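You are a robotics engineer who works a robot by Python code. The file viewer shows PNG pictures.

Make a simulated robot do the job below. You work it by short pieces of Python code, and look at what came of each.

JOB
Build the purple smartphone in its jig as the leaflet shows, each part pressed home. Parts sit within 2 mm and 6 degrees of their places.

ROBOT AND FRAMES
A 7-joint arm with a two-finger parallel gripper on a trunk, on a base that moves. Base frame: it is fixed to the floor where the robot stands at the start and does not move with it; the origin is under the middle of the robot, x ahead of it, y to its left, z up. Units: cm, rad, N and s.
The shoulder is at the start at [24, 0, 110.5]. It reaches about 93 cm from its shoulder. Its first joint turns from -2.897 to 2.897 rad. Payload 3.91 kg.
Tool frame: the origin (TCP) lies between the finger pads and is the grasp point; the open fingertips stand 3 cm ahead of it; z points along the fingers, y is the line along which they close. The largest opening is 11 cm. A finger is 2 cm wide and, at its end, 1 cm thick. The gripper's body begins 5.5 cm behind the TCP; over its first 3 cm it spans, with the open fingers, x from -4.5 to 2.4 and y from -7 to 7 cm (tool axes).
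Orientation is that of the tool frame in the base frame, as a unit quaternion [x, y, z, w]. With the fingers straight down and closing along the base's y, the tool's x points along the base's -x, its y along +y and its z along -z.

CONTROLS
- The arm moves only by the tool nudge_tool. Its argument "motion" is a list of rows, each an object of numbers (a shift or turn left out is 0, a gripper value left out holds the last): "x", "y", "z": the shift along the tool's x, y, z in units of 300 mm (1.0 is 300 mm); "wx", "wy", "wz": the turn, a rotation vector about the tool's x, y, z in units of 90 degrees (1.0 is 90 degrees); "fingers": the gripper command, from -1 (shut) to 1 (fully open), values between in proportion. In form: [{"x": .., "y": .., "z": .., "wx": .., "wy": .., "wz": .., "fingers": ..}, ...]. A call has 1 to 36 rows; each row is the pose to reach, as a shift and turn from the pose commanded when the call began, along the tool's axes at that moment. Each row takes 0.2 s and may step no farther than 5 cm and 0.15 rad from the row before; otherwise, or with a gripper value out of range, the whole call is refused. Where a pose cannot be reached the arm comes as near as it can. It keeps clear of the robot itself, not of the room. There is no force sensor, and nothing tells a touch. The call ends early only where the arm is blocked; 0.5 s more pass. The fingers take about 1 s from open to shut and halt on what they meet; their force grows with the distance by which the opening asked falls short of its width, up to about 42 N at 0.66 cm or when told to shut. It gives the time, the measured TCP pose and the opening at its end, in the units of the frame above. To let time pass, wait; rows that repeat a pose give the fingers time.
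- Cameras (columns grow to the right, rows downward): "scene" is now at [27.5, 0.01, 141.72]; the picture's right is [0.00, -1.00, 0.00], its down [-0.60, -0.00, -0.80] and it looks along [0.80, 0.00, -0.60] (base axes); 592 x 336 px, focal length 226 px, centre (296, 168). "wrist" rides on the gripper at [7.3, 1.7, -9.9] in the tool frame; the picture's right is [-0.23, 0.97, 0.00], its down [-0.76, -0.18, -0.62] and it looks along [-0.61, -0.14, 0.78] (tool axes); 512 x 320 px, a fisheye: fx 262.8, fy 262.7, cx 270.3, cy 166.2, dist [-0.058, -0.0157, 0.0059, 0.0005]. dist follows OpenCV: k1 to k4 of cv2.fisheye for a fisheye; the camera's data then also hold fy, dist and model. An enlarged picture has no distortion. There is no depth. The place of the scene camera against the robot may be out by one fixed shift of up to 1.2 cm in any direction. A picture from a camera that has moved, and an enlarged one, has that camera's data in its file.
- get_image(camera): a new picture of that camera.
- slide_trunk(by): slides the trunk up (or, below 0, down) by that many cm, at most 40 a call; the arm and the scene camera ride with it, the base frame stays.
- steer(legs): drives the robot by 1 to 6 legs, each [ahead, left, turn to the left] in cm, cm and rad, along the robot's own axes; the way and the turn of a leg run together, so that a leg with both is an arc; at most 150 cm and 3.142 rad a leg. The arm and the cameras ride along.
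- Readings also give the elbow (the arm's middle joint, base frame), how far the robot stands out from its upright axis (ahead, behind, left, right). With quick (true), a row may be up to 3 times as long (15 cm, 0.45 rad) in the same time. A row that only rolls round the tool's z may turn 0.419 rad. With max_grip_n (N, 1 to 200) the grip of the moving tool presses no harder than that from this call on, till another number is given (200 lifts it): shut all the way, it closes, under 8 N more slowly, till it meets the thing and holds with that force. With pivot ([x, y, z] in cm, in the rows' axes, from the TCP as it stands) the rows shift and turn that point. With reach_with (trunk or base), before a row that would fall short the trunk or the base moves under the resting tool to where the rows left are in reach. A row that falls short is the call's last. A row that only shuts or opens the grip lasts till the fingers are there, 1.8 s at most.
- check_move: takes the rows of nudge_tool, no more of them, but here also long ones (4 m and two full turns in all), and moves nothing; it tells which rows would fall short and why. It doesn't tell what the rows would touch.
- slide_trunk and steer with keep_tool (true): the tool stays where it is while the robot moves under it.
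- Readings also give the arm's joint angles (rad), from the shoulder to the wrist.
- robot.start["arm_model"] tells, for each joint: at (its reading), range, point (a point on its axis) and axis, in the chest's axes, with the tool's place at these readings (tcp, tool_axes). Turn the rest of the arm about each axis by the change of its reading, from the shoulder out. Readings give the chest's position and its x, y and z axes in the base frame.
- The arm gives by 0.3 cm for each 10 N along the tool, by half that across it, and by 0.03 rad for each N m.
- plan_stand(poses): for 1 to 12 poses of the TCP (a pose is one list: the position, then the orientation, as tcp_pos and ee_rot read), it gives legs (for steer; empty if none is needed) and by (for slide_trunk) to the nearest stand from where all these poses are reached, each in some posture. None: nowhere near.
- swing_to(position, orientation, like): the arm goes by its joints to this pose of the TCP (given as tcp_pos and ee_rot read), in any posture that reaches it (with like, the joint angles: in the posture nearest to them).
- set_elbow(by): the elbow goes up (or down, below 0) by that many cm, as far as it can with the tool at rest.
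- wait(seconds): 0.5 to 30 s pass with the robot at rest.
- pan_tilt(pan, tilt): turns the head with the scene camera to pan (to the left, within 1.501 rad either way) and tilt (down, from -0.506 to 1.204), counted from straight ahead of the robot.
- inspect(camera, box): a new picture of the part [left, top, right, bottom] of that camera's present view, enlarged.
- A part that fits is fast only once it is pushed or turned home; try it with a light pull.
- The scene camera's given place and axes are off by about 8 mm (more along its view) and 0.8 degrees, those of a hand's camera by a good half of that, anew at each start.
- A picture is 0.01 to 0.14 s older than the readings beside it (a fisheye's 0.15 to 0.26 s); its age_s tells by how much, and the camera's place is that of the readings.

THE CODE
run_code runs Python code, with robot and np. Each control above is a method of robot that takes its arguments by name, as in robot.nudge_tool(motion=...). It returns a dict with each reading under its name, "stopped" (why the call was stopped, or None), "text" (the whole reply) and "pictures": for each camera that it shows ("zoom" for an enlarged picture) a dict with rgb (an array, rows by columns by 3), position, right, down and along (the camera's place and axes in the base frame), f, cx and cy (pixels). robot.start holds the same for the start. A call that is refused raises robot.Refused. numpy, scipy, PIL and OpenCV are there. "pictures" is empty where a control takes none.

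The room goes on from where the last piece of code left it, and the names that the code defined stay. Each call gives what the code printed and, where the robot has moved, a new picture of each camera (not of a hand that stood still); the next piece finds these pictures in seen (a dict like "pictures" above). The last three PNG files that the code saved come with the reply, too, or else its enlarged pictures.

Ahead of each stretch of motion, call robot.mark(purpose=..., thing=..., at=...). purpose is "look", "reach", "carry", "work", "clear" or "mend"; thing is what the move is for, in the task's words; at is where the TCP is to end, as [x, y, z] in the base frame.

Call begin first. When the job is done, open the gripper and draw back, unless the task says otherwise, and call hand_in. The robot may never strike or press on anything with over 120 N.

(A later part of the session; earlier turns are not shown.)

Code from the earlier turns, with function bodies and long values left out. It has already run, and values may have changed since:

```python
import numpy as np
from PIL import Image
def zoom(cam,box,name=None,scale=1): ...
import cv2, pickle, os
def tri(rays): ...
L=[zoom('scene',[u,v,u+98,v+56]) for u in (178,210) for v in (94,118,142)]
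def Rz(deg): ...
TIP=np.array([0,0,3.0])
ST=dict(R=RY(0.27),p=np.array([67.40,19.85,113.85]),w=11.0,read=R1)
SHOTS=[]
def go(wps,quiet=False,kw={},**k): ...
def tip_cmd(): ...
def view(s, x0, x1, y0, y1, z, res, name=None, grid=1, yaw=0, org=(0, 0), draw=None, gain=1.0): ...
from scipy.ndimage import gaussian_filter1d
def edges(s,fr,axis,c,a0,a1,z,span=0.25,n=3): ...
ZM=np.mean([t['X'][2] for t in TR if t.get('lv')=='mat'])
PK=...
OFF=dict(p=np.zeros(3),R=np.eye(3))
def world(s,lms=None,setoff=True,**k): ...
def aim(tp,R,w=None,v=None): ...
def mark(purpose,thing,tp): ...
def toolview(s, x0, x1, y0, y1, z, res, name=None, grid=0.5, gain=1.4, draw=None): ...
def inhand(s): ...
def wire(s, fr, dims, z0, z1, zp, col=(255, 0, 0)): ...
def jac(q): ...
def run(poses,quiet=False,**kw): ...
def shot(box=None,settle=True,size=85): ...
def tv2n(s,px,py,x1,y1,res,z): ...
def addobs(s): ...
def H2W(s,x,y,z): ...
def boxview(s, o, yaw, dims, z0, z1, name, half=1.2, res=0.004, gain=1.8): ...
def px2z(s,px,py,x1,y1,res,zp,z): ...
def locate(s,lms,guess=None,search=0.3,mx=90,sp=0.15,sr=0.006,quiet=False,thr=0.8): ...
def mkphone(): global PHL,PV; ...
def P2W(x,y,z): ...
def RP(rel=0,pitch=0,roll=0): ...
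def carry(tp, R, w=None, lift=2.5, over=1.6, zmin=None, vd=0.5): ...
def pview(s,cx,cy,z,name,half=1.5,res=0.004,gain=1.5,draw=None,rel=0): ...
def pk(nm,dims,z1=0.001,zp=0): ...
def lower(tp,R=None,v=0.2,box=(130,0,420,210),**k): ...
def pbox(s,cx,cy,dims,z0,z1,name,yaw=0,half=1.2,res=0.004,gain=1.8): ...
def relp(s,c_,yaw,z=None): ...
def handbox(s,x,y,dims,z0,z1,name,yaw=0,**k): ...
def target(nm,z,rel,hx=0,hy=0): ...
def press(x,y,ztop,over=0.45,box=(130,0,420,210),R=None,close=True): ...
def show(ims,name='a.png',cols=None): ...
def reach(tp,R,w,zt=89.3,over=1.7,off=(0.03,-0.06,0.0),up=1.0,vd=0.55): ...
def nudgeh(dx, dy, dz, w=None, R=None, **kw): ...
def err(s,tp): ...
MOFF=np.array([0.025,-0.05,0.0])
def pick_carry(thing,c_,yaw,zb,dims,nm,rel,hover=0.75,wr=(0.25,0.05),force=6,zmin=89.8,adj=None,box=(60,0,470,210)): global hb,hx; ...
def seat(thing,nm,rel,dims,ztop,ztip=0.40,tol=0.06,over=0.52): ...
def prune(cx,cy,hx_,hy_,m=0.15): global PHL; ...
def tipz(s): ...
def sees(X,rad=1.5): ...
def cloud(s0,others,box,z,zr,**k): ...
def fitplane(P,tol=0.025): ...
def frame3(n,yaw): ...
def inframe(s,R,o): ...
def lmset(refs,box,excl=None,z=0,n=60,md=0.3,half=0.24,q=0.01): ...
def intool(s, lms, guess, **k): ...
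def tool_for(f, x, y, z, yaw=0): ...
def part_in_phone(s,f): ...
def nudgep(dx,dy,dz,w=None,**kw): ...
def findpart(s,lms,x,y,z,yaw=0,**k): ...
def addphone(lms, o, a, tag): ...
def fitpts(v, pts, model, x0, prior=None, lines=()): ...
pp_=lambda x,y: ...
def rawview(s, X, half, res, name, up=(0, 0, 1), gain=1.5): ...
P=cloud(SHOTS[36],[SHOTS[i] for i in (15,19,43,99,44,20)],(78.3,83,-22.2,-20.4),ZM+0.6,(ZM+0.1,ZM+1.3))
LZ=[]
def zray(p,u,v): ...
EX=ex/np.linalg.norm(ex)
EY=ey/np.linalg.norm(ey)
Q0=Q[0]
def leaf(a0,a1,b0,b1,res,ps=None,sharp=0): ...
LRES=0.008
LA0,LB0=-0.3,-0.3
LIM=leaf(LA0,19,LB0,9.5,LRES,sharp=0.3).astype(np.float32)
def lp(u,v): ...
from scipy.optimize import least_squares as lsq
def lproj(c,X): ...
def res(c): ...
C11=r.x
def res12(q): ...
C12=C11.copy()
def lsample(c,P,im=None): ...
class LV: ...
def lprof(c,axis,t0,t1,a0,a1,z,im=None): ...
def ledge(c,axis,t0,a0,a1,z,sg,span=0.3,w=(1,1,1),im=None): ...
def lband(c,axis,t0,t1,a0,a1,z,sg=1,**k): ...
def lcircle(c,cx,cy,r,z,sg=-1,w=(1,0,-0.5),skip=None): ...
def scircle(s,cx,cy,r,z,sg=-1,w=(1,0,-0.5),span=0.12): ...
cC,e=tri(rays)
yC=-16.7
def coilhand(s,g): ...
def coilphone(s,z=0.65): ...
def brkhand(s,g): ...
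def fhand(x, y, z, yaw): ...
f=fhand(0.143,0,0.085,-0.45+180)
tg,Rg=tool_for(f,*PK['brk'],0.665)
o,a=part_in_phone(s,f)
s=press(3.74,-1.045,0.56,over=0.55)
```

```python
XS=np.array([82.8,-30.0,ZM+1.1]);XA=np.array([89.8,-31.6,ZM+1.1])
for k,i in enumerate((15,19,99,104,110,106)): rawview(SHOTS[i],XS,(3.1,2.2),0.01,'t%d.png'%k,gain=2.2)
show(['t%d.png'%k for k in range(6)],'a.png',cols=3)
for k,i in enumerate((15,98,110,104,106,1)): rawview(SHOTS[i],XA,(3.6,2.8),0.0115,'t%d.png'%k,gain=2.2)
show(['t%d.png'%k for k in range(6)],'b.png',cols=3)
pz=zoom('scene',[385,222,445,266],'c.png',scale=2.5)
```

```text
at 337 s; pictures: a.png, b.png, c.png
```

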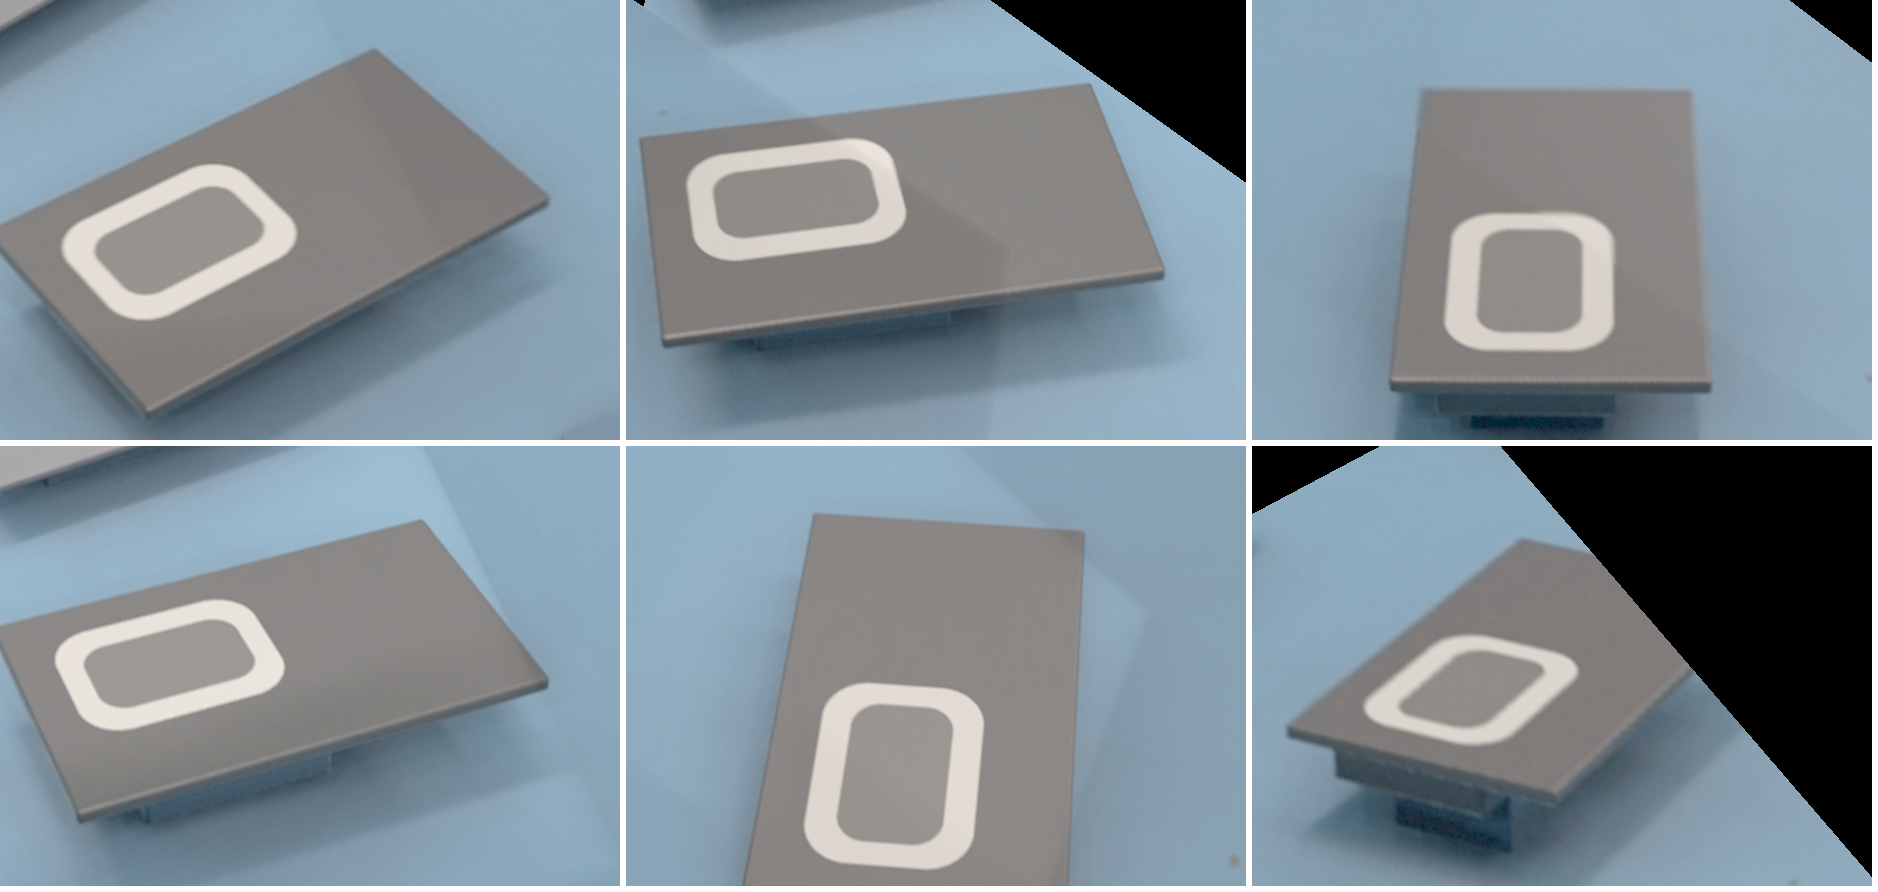

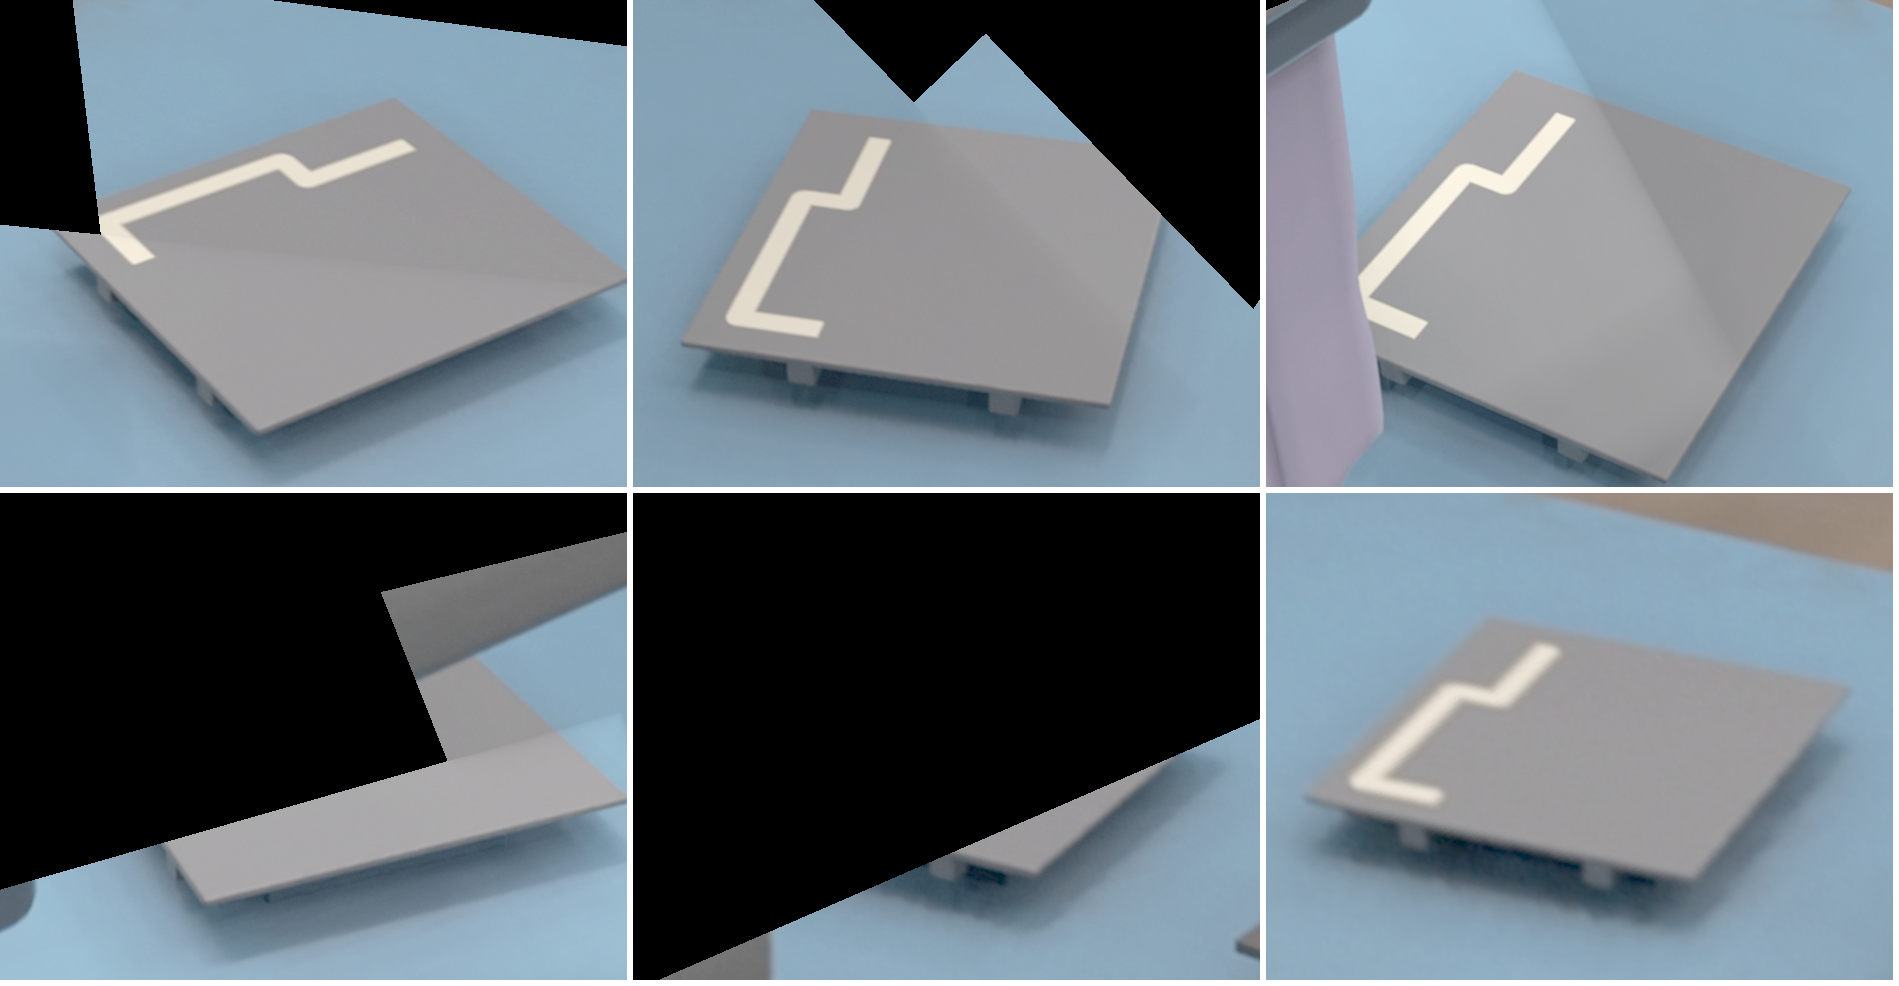

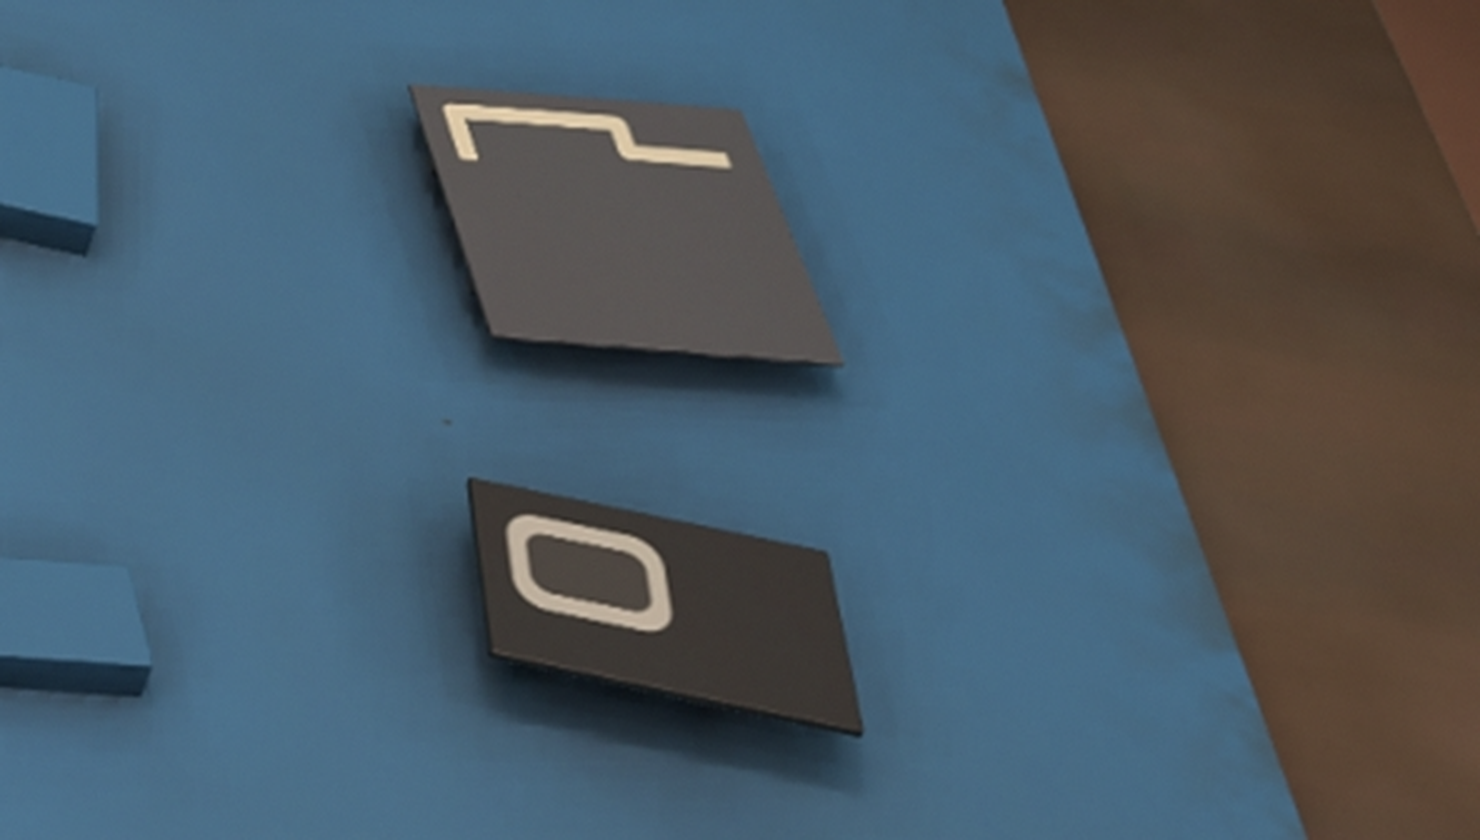

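```python
def rawray(s,X,half,res,uv):
    o_=s.cam()[1];d=np.asarray(X)-o_;d/=np.linalg.norm(d);r_=np.cross(d,(0,0,1));r_/=np.linalg.norm(r_);u_=np.cross(r_,d)
    return s.ray(np.asarray(X)+(-half[0]+uv[0]*res)*r_+(half[1]-uv[1]*res)*u_)
def tilepx(k,u,v,w,h,cols=3): return (u-(k%cols)*(w+6),v-(k//cols)*(h+6))
ids=(15,19,99,104,110,106)
SC={'TL':{1:(640,138),2:(1392,379),5:(1288,728)},'TR':{0:(375,49),1:(1091,84),2:(1421,89),3:(423,520),4:(814,514),5:(1523,539)},
    'BR':{0:(549,196),1:(1164,269),2:(1692,92),3:(548,680),4:(1085,532)},'BL':{0:(148,408),1:(663,337),2:(1711,381),3:(79,811),5:(1558,793)}}
CS={}
for nm,ob in SC.items():
    X,e=tri([rawray(SHOTS[ids[k]],XS,(3.1,2.2),0.01,tilepx(k,*uv,620,440)) for k,uv in ob.items()]);CS[nm]=X;print(nm,X-[0,0,ZM],np.round(e,3))
ids=(15,98,110,104,106,1)
AC={'TL':{0:(52,228),1:(682,341),5:(1305,796)},'TR':{0:(394,98),1:(812,109),2:(1515,70)},'BR':{2:(1851,188),5:(1853,688),0:(634,277)},'BL':{0:(259,429),1:(1110,402),2:(1665,478),3:(206,899),4:(1037,871)}}
CA={}
for nm,ob in AC.items():
    X,e=tri([rawray(SHOTS[ids[k]],XA,(3.6,2.8),0.0115,tilepx(k,*uv,627,487)) for k,uv in ob.items()]);CA[nm]=X;print(nm,X-[0,0,ZM],np.round(e,3))
def rect(C):
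    c=np.mean(list(C.values()),0);x=(C['TL']+C['TR']-C['BL']-C['BR'])/2;y=(C['TL']-C['TR']+C['BL']-C['BR'])/2
    print(c-[0,0,ZM],'dims',np.linalg.norm(x),np.linalg.norm(y),'yaw',np.degrees(np.arctan2(x[1],x[0])),np.degrees(np.arctan2(y[1],y[0]))-90,'dz',x[2],y[2]);return c
cS=rect(CS);cA=rect(CA)
```

```text
TL [ 84.947 -27.662   1.376] [0.006 0.014 0.015]
TR [ 83.753 -32.254   1.349] [0.024 0.027 0.042 0.011 0.13  0.042]
BR [ 80.986 -31.504   1.355] [0.043 0.039 0.03  0.015 0.125]
BL [ 82.183 -26.942   1.393] [0.017 0.002 0.013 0.013 0.033]
TL [ 92.47  -29.764   0.776] [0.071 0.027 0.045]
TR [ 91.958 -34.631   0.868] [0.05  0.055 0.1  ]
BR [ 87.228 -34.172   0.842] [0.104 0.038 0.068]
BL [ 87.723 -29.147   0.9  ] [0.045 0.046 0.13  0.02  0.042]
[ 82.967 -29.591   1.368] dims 2.861301933483662 4.730985239731816 yaw -14.880385137994738 -14.64431769809326 dz -0.011427086457771907 0.0324235666162096
[ 89.845 -31.928   0.847] dims 4.768796780515165 4.970899215858957 yaw -6.476377649454853 -5.813048949539365 dz -0.04839745932977735 -0.017048219509973705
at 337 s; pictures: none, as the robot has not moved
```

```python
R_=SHOTS[110].fix[0];SHOTS[110].fix=(R_,cC-Rz(yC)@np.array([0.032,0.057,0.082])-R_@TIP)
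R_=SHOTS[111].fix[0];SHOTS[111].fix=(R_,cC-Rz(yC)@np.array([0.072,-0.005,0.204])-R_@TIP)
P=cloud(SHOTS[104],[SHOTS[i] for i in (15,19,99,110)],(82,84.6,-30.2,-27.6),ZM+1.37,(ZM+1.1,ZM+1.7));print(np.round(P[:,2]-ZM,3))
P=cloud(SHOTS[98],[SHOTS[i] for i in (15,110,111,1)],(90.5,92.3,-34.4,-29.8),ZM+0.86,(ZM+0.6,ZM+1.2));print(np.round(P[:,2]-ZM,3))
cS[2]=ZM+1.37;cA[2]=ZM+0.86;yS=-14.75;yA=-6.1
for k,i in enumerate((15,19,99,104,110,106)): boxview(SHOTS[i],cS,yS,(2.85,4.7),cS[2]-0.12,cS[2],'t%d.png'%k,half=(2.1,3.0),res=0.01,gain=2.2)
show(['t%d.png'%k for k in range(6)],'a.png',cols=3)
for k,i in enumerate((15,98,110,111,104,106)): boxview(SHOTS[i],cA,yA,(4.7,5.1),cA[2]-0.06,cA[2],'t%d.png'%k,half=(3,3.1),res=0.01,gain=2.2)
show(['t%d.png'%k for k in range(6)],'b.png',cols=3)
view(LV(C12),4,11,-4,3.2,0.65,0.01,'t0.png',grid=0.5);view(LV(C12),-8.5,-1.5,-4,3.2,0.65,0.01,'t1.png',grid=0.5);show(['t0.png','t1.png'],'c.png')
```

```text
Traceback (most recent call last):
  File "code153", line 2, in <module>
    R_=SHOTS[111].fix[0];SHOTS[111].fix=(R_,cC-Rz(yC)@np.array([0.072,-0.005,0.204])-R_@TIP)
       ~~~~~~~~~~~~~~^^^
TypeError: 'NoneType' object is not subscriptable
at 337 s; pictures: none, as the robot has not moved
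```

```python
R_=SHOTS[110].fix[0];SHOTS[111].fix=(R_,cC-Rz(yC)@np.array([0.072,-0.005,0.204])-R_@TIP)
P=cloud(SHOTS[104],[SHOTS[i] for i in (15,19,99,110)],(82,84.6,-30.2,-27.6),ZM+1.37,(ZM+1.1,ZM+1.7));print(np.round(P[:,2]-ZM,3) if len(P) else P)
P=cloud(SHOTS[98],[SHOTS[i] for i in (15,110,111,1)],(90.5,92.3,-34.4,-29.8),ZM+0.86,(ZM+0.6,ZM+1.2));print(np.round(P[:,2]-ZM,3) if len(P) else P)
cS[2]=ZM+1.37;cA[2]=ZM+0.86;yS=-14.75;yA=-6.1
for k,i in enumerate((15,19,99,104,110,106)): boxview(SHOTS[i],cS,yS,(2.85,4.7),cS[2]-0.12,cS[2],'t%d.png'%k,half=(2.1,3.0),res=0.01,gain=2.2)
show(['t%d.png'%k for k in range(6)],'a.png',cols=3)
for k,i in enumerate((15,98,110,111,104,106)): boxview(SHOTS[i],cA,yA,(4.7,5.1),cA[2]-0.06,cA[2],'t%d.png'%k,half=(3,3.1),res=0.01,gain=2.2)
show(['t%d.png'%k for k in range(6)],'b.png',cols=3)
view(LV(C12),4,11,-4,3.2,0.65,0.01,'t0.png',grid=0.5);view(LV(C12),-8.5,-1.5,-4,3.2,0.65,0.01,'t1.png',grid=0.5);show(['t0.png','t1.png'],'c.png')
```

```text
[1.405 1.405 1.407 1.405 1.405 1.402 1.402 1.41  1.406 1.407 1.408 1.405 1.409 1.405 1.405 1.405 1.404 1.407 1.39  1.386 1.386 1.402 1.108 1.41  1.366 1.405
 1.404 1.434 1.405 1.401 1.414 1.408 1.395 1.405 1.312 1.398]
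[0.877 0.856 0.895 0.89 ]
at 337 s; pictures: a.png, b.png, c.png
```

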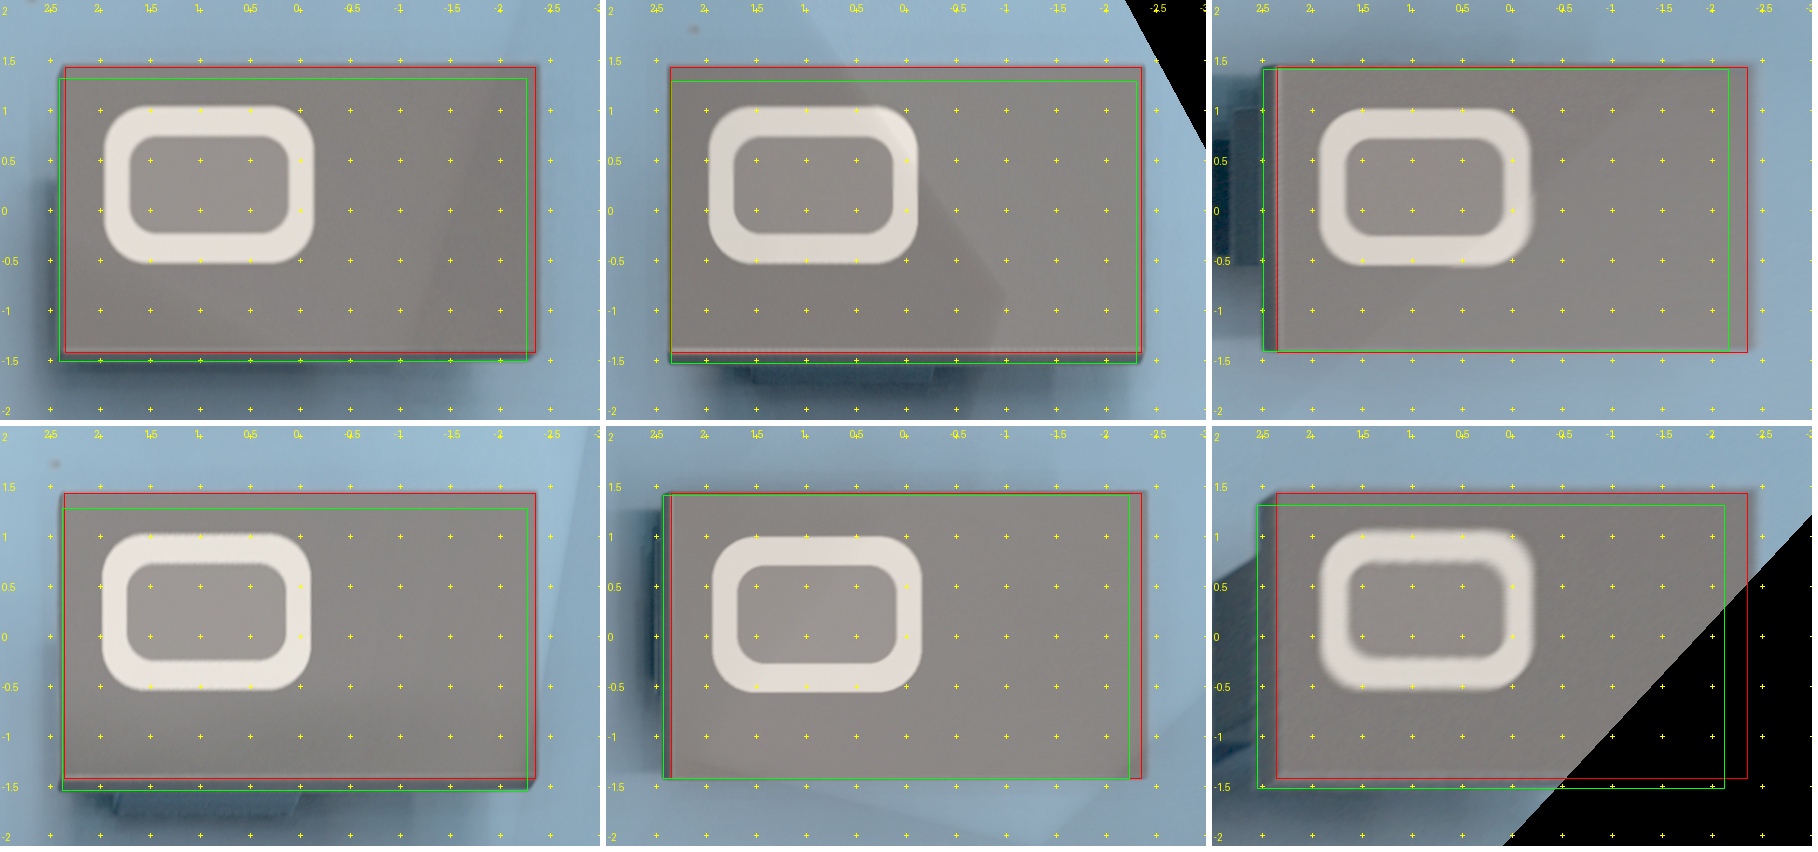

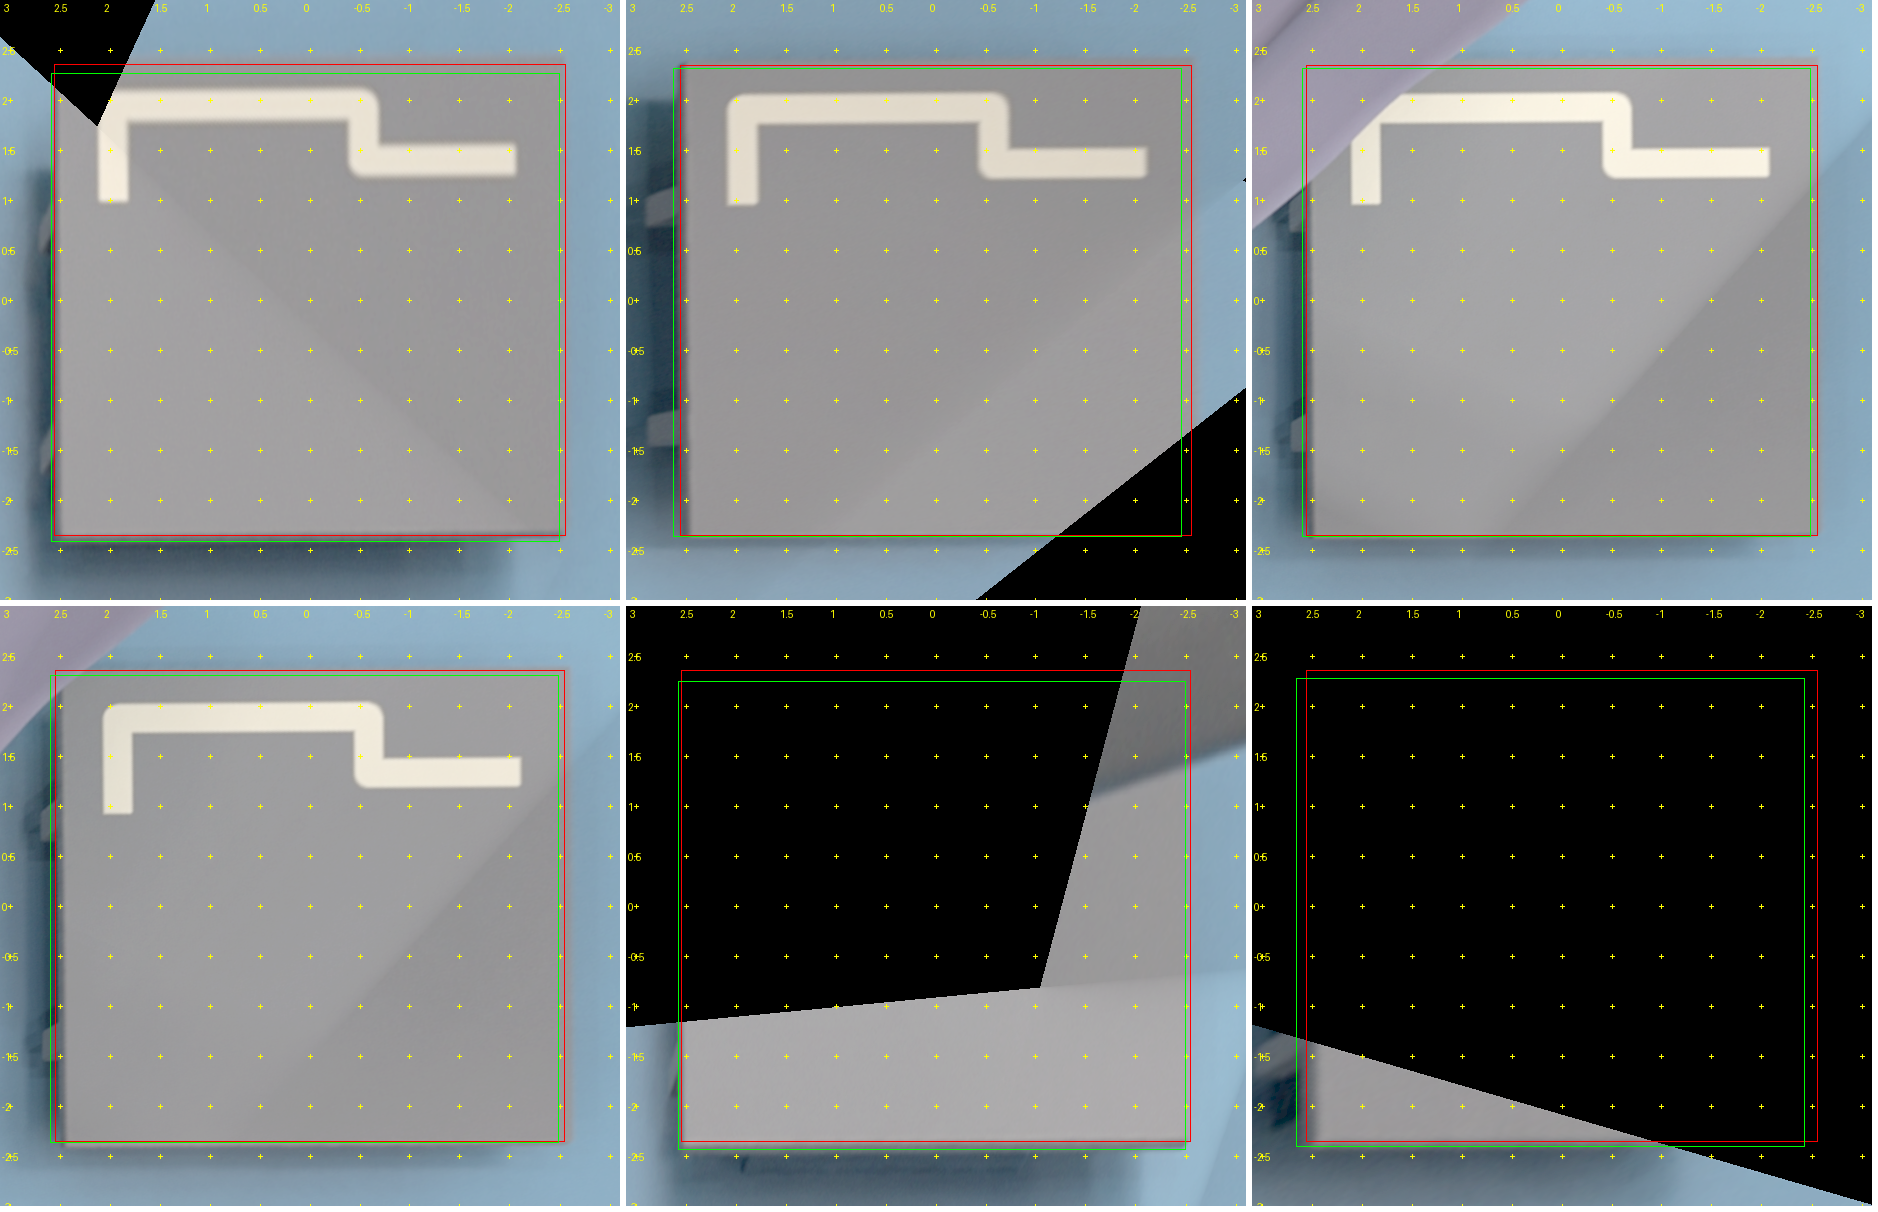

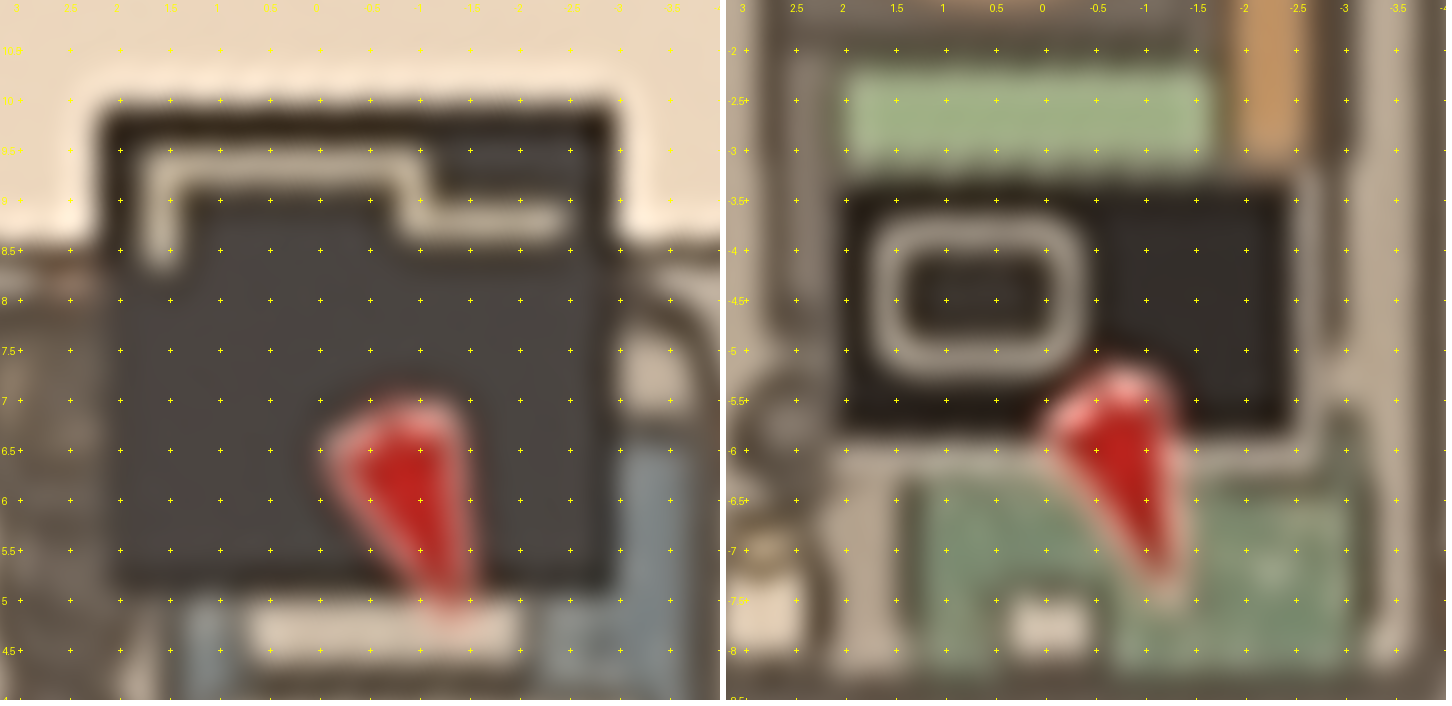

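```python
def leaf2(a0,a1,b0,b1,res,ps,sharp=0.3):
    A,B=np.meshgrid(np.arange(a0,a1,res),np.arange(b0,b1,res));D0_=Q0+A[...,None]*EX+B[...,None]*EY+np.array(LZ[0]['position']);acc=0;ws=0
    for p in ps:
        D=D0_-np.array(p['position']);h,w_=p['rgb'].shape[:2]
        z=D@np.array(p['along']);u=(p['cx']+p['f']*(D@np.array(p['right']))/z).astype(np.float32);v=(p['cy']+p['f']*(D@np.array(p['down']))/z).astype(np.float32)
        m=((u>1)&(u<w_-1)&(v>1)&(v<h-1)).astype(np.float32)[...,None]
        acc=acc+cv2.remap(p['rgb'].astype(np.float32),u-.5,v-.5,cv2.INTER_LANCZOS4)*m;ws=ws+m
    im=acc/np.maximum(ws,1e-6);im=im+sharp*(im-cv2.GaussianBlur(im,(0,0),0.05/res));return im.clip(0,255)
im=leaf2(-19,6.3,-0.3,17,0.014,L);Image.fromarray(im.astype(np.uint8)).save('a.png')
print('oval x',lband(C12,'x',-3.95-1.35,-5.0,0.3,1.0,0.71,span=0.2),lband(C12,'x',-4.0,-3.7,0.3,1.0,0.71,span=0.2))
def lridge(c,axis,t0,a0,a1,z,sg=1,span=0.3,im=None):
    t,pr=lprof(c,axis,t0-span,t0+span,a0,a1,z,im);g=gaussian_filter1d(pr.sum(1),4)*sg;i=3+np.argmax(g[3:-3]);return round(float(t[i]+0.01*0.5*(g[i-1]-g[i+1])/(g[i-1]-2*g[i]+g[i+1])),3)
print('oval',lridge(C12,'x',-3.85,0.3,1.0,0.71),lridge(C12,'x',-5.15,0.3,1.0,0.71),lridge(C12,'y',1.58,-4.7,-4.3,0.71),lridge(C12,'y',-0.25,-4.7,-4.3,0.71))
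print('trace',lridge(C12,'x',9.3,-0.4,1.1,0.71),lridge(C12,'x',8.75,-2.2,-1.4,0.71),lridge(C12,'y',1.58,8.45,8.9,0.71),lridge(C12,'y',-0.95,8.95,9.1,0.71))
print('ant edges',lband(C12,'y',-3.0,2.15,8.8,9.4,0.71,sg=-1),lband(C12,'x',5.05,9.9,-0.4,0.5,0.71,sg=-1))
print('spk edges',lband(C12,'y',-2.5,2.1,-5.2,-4.0,0.71,sg=-1),lband(C12,'x',-5.9,-3.3,0.5,1.7,0.71,sg=-1))
```

```text
oval x (np.float64(-5.114), np.float64(0.368)) (np.float64(-3.859), np.float64(0.36))
oval -3.863 -5.109 1.576 -0.242
trace 9.308 8.746 1.571 -0.95
ant edges (np.float64(-0.391), np.float64(5.218)) (np.float64(7.444), np.float64(4.94))
spk edges (np.float64(-0.206), np.float64(4.544)) (np.float64(-4.627), np.float64(2.637))
at 337 s; pictures: a.png
```

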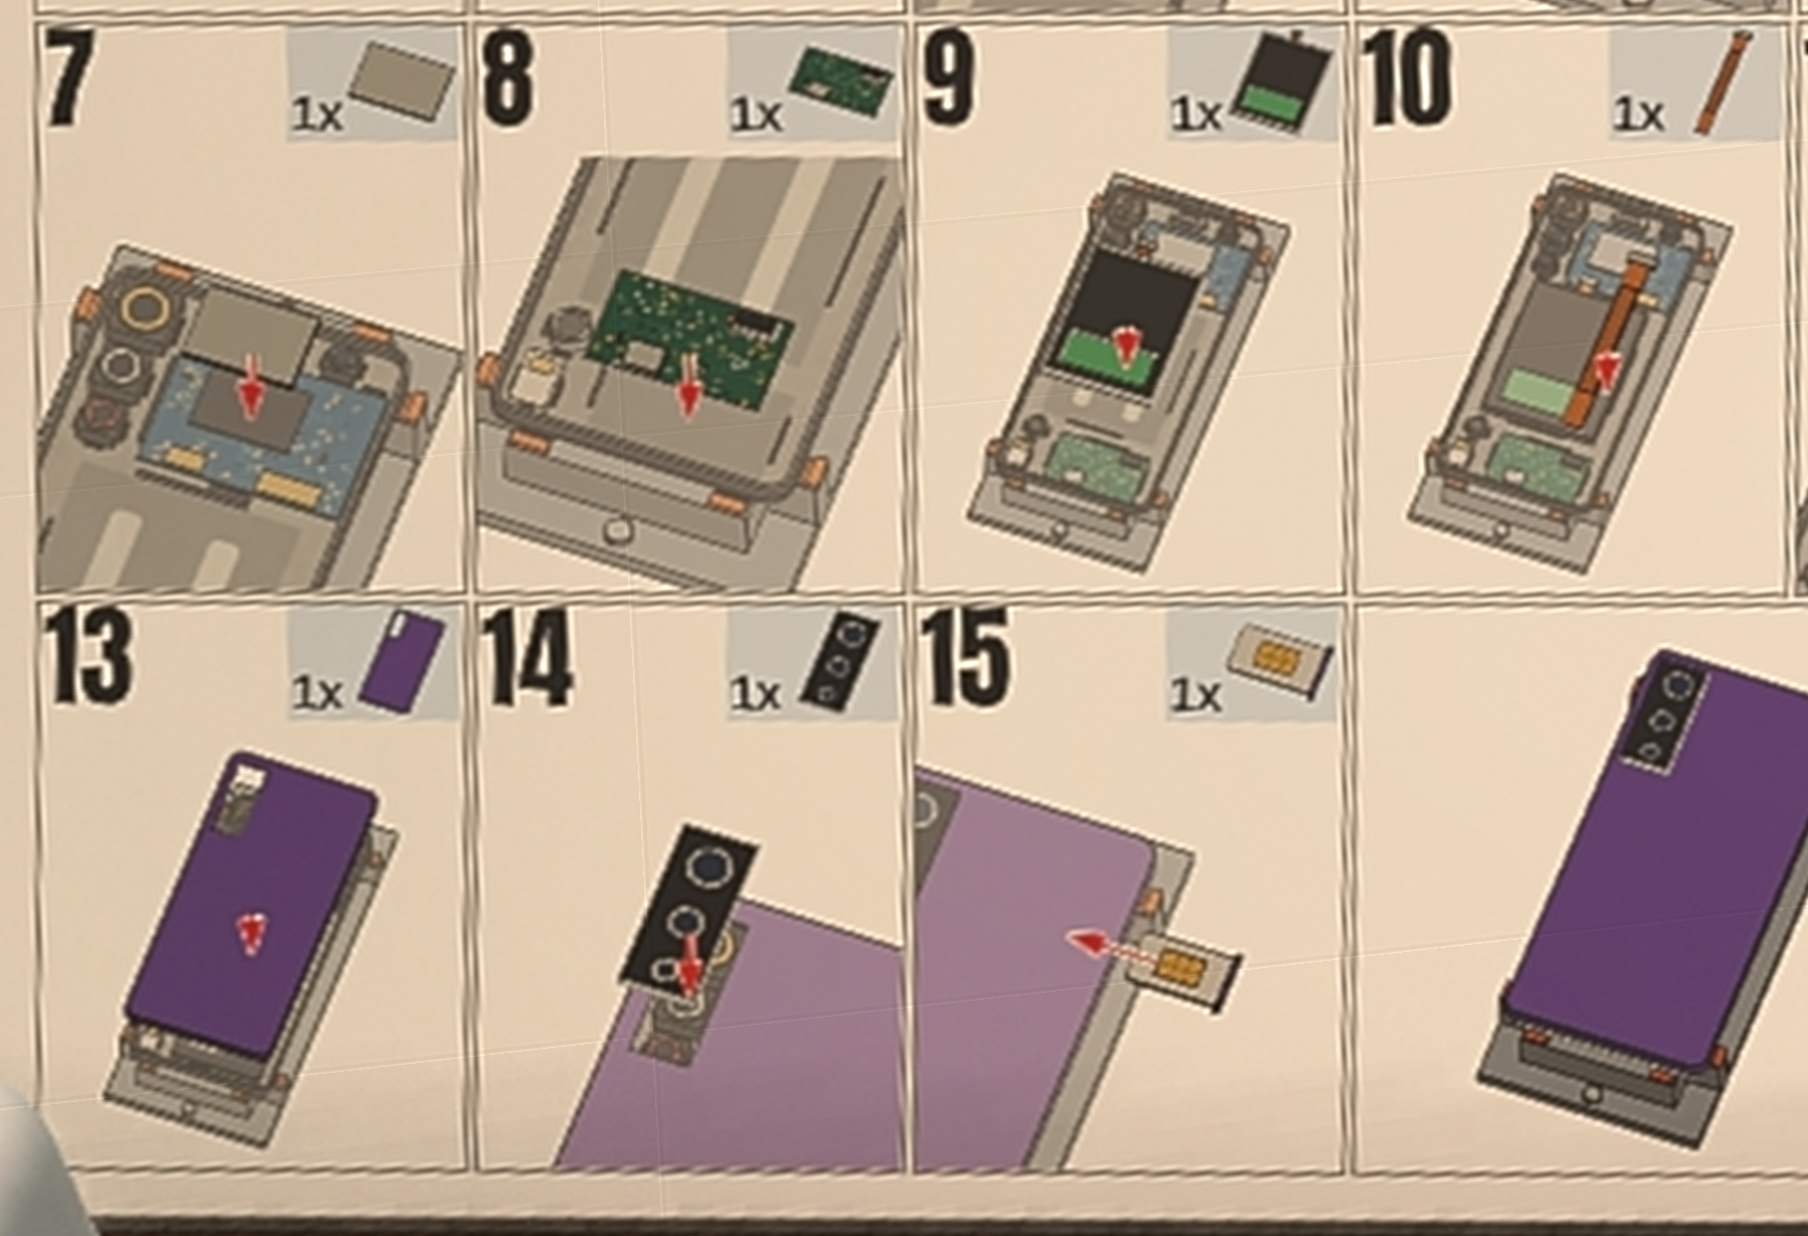

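```python
LA1=-19.0
LIM2=leaf2(LA1,19,LB0,17,LRES,L).astype(np.float32)
def lsample(c,P,im=None):
    q=lproj(c,P);a0=LA0 if im is None else LA1
    return cv2.remap(LIM if im is None else im,((q[...,0]-a0)/LRES).astype(np.float32),((q[...,1]-LB0)/LRES).astype(np.float32),cv2.INTER_LINEAR)
def lp2(u,v): return np.array([-19+u*0.014,-0.3+v*0.014])
def fitpanel(pp,sc=0.29,free=False):
    def rs(q):
        c=C11.copy();c[2:5]=q[:3];c[5:8]+=q[3:];return np.r_[np.concatenate([(lproj(c,X)-lp2(*uv))/0.02 for uv,X in pp]),q[3:]/(0.01 if free else 1e-5)]
    r=lsq(rs,[sc,0,5,0,0,0]);c=C11.copy();c[2:5]=r.x[:3];c[5:8]+=r.x[3:];print(c[2:],np.round(r.fun,1));return c
B4=[(9.9,4.35,-1.875),(9.9,-4.35,-1.875),(-9.9,-4.35,-1.875),(-9.9,4.35,-1.875)]
C10=fitpanel(list(zip([(1556,173),(1733,227),(1587,568),(1410,513)],B4)),free=True)
C9=fitpanel(list(zip([(1115,172),(1291,226),(1145,567),(969,512)],B4)),free=True)
C13=fitpanel(list(zip([(399,831),(267,1141),(105,1093)],B4[1:])),free=True)
for k,c in enumerate((C9,C10,C13)): view(LV(c,LIM2),-9,10.5,-4.3,4.3,0.5,0.014,'t%d.png'%k)
show(['t0.png','t1.png','t2.png'])
```

```text
[ 0.302  3.     4.599  0.004  0.987 -0.001] [ 0.3 -0.4 -0.2  0.2 -0.3  0.   0.2  0.1  0.5 -0.5 -0.1]
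[ 0.301 -3.181  4.585  0.003  0.99  -0.002] [ 0.2 -0.3 -0.1  0.2 -0.2 -0.   0.1  0.1  0.3 -0.2 -0.2]
[  0.275 -15.467  12.903   0.004   0.988  -0.005] [ 0.1 -0.1 -0.6  0.6  0.5 -0.5  0.5 -0.4 -0.4]
at 337 s; pictures: a.png
```

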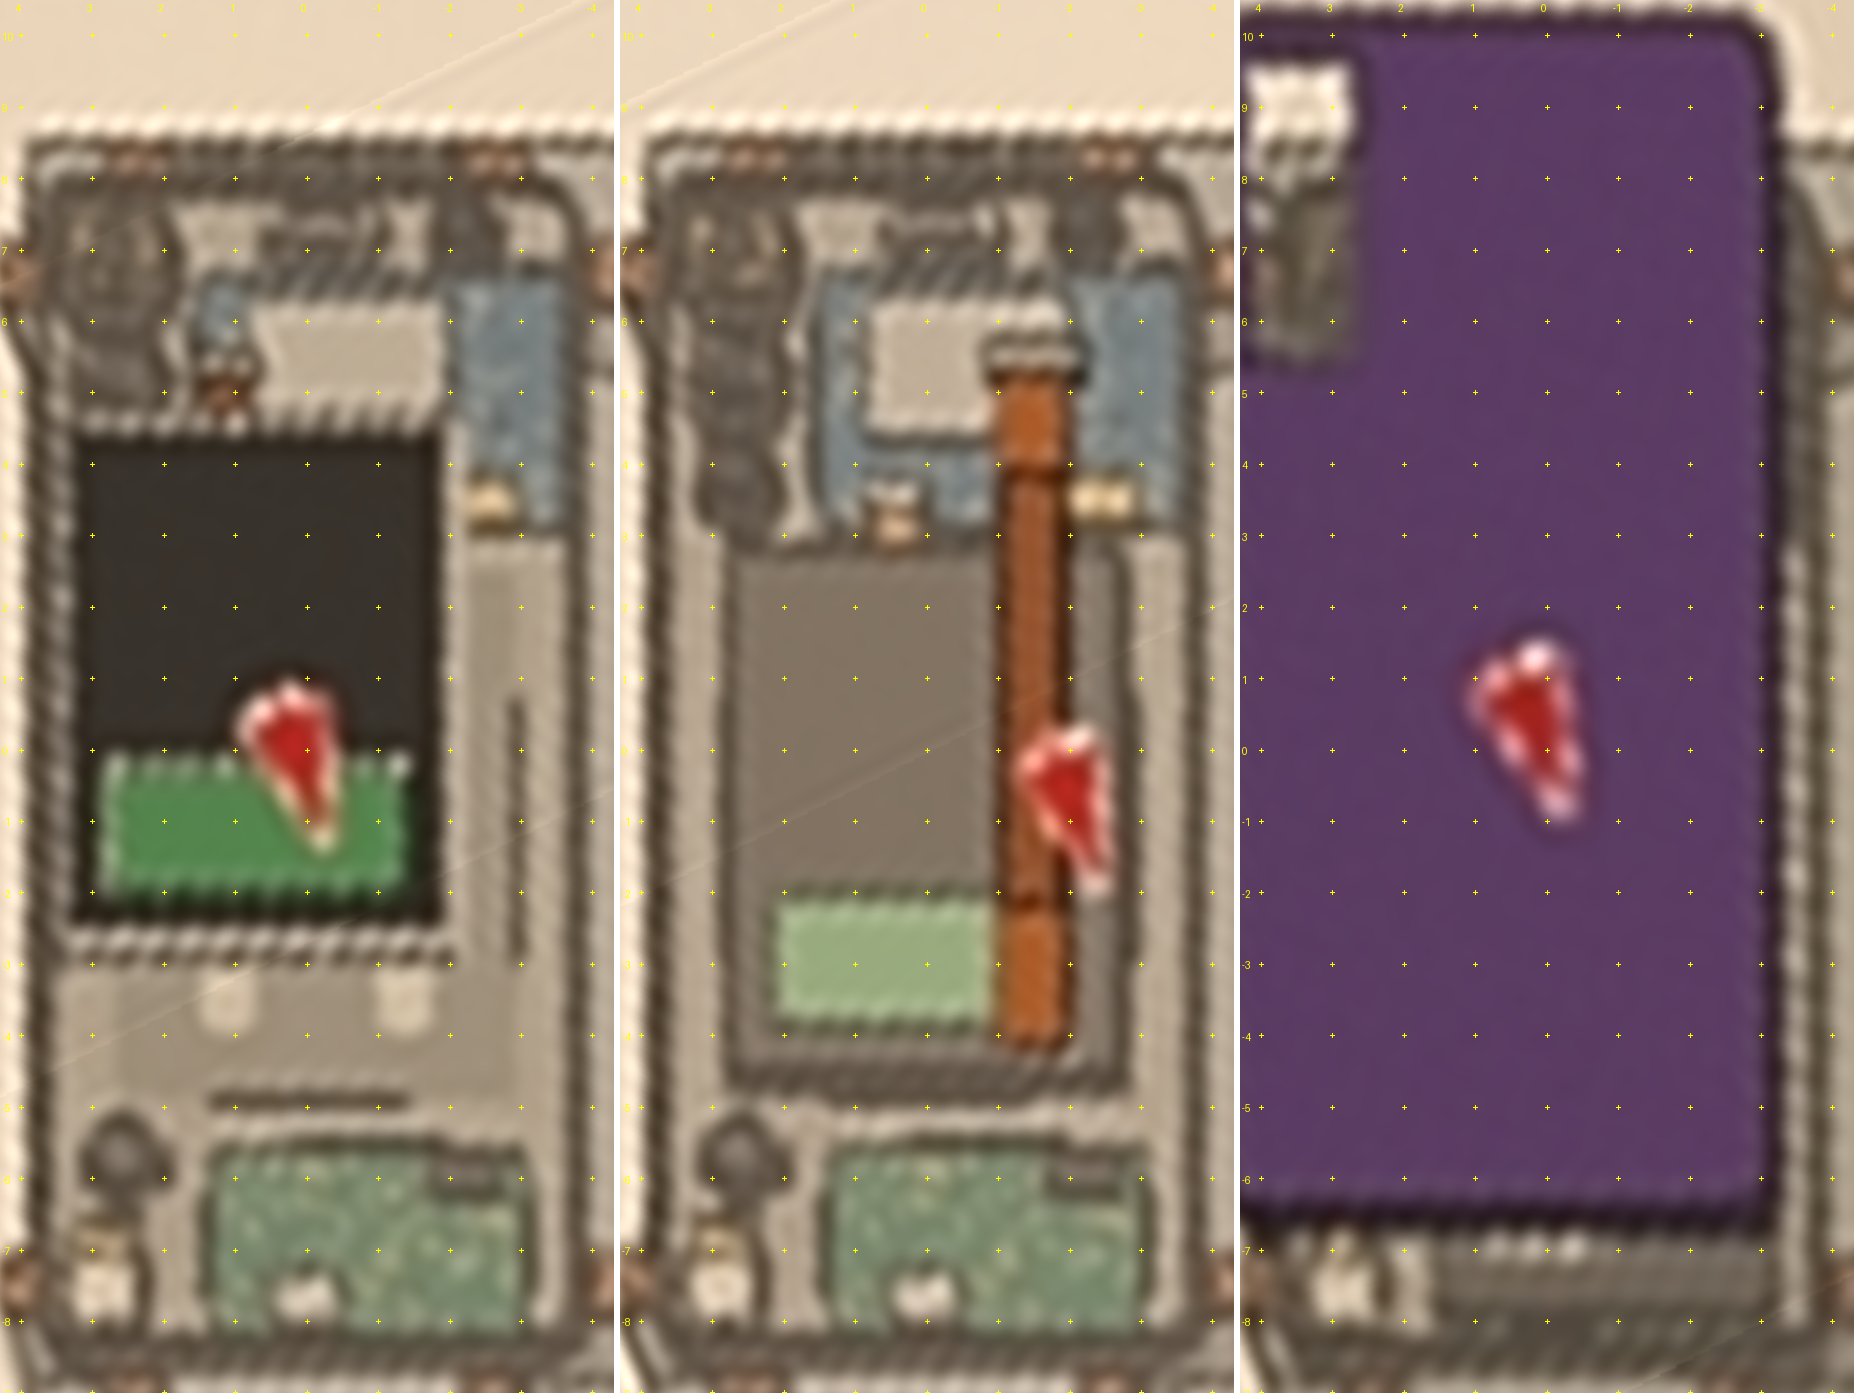

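```python
cS[2]=ZM+1.403;cA[2]=ZM+0.885
fr=dict(o=np.r_[cS[:2],0],yaw=yS)
for i in (15,19,104,110,99):
    s_=SHOTS[i];E=lambda ax,c,a0,a1,sp=0.12:(edges(s_,fr,ax,c,a0,a1,cS[2],span=sp,n=1) or [(np.nan,0)])[0][0]
    print(i,'top',E('x',1.42,-2,-1),E('x',1.42,1,2),'bot',E('x',-1.42,-2,-1),E('x',-1.42,1,2),'left',E('y',2.35,-1,1),'right',E('y',-2.35,-1,1),'oval',E('x',1.02,0.5,1.3),E('x',-0.55,0.5,1.3),E('y',1.95,0,0.5),E('y',-0.14,0,0.5))
fr=dict(o=np.r_[cA[:2],0],yaw=yA)
for i in (15,98,99,110,111,104):
    s_=SHOTS[i];E=lambda ax,c,a0,a1,sp=0.12:(edges(s_,fr,ax,c,a0,a1,cA[2],span=sp,n=1) or [(np.nan,0)])[0][0]
    print(i,'top',E('x',2.38,-2,-1),E('x',2.38,0.5,1.3),'bot',E('x',-2.35,-1,0),E('x',-2.35,1,2),'left',E('y',2.5,-2.2,-1.6),E('y',2.5,-0.8,0.4),'right',E('y',-2.53,-1,0),E('y',-2.53,1,2),'trace',E('x',2.07,-0.3,0.3),E('x',2.07,0.9,1.5),E('x',1.78,0,1),E('y',2.1,1.1,1.5),E('y',1.8,1.1,1.5))
t,pr=lprof(C13,'y',-4.4,4.4,-7.6,-7.2,0.71,LIM2)
import matplotlib;matplotlib.use('Agg');import matplotlib.pyplot as plt
plt.figure(figsize=(14,4));plt.plot(t,pr);plt.xticks(np.arange(-4.5,4.6,0.5));plt.grid();plt.gca().invert_xaxis();plt.savefig('a.png');plt.close()
```

```text
15 top 1.437 1.433 bot -1.448 -1.45 left 2.371 right -2.379 oval 1.002 -0.556 1.968 -0.116
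19 top 1.415 1.415 bot -1.46 -1.464 left 2.387 right -2.386 oval 0.99 -0.568 1.969 -0.109
104 top 1.41 1.4 bot -1.454 -1.47 left 2.422 right -2.362 oval 0.977 -0.572 1.985 -0.092
110 top 1.451 1.446 bot -1.439 -1.446 left 2.372 right -2.388 oval 0.987 -0.563 1.955 -0.129
99 top 1.468 1.466 bot -1.403 -1.385 left 2.4 right -2.372 oval 1.004 -0.55 1.959 -0.132
15 top 2.401 2.375 bot -2.36 -2.378 left 2.507 2.521 right -2.546 -2.53 trace 2.071 2.062 1.765 2.128 1.839
98 top 2.409 2.377 bot -2.357 -2.37 left 2.493 2.515 right -2.568 -2.548 trace 2.055 2.045 1.761 2.11 1.817
99 top 2.399 2.369 bot -2.366 -2.379 left 2.506 2.528 right -2.549 -2.534 trace 2.046 2.037 1.753 2.123 1.828
110 top 2.405 2.385 bot -2.367 -2.38 left 2.499 2.515 right -2.558 -2.545 trace 2.054 2.045 1.764 2.122 1.835
111 top 2.369 2.351 bot -2.398 -2.411 left 2.461 2.477 right -2.587 -2.577 trace 2.018 2.009 1.728 2.083 1.797
104 top 2.358 nan bot -2.395 -2.415 left 2.534 nan right -2.503 -2.489 trace nan nan nan nan nan
Traceback (most recent call last):
  File "code157", line 11, in <module>
    import matplotlib;matplotlib.use('Agg');import matplotlib.pyplot as plt
    ^^^^^^^^^^^^^^^^^
ModuleNotFoundError: No module named 'matplotlib'
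at 337 s; pictures: none, as the robot has not moved
```

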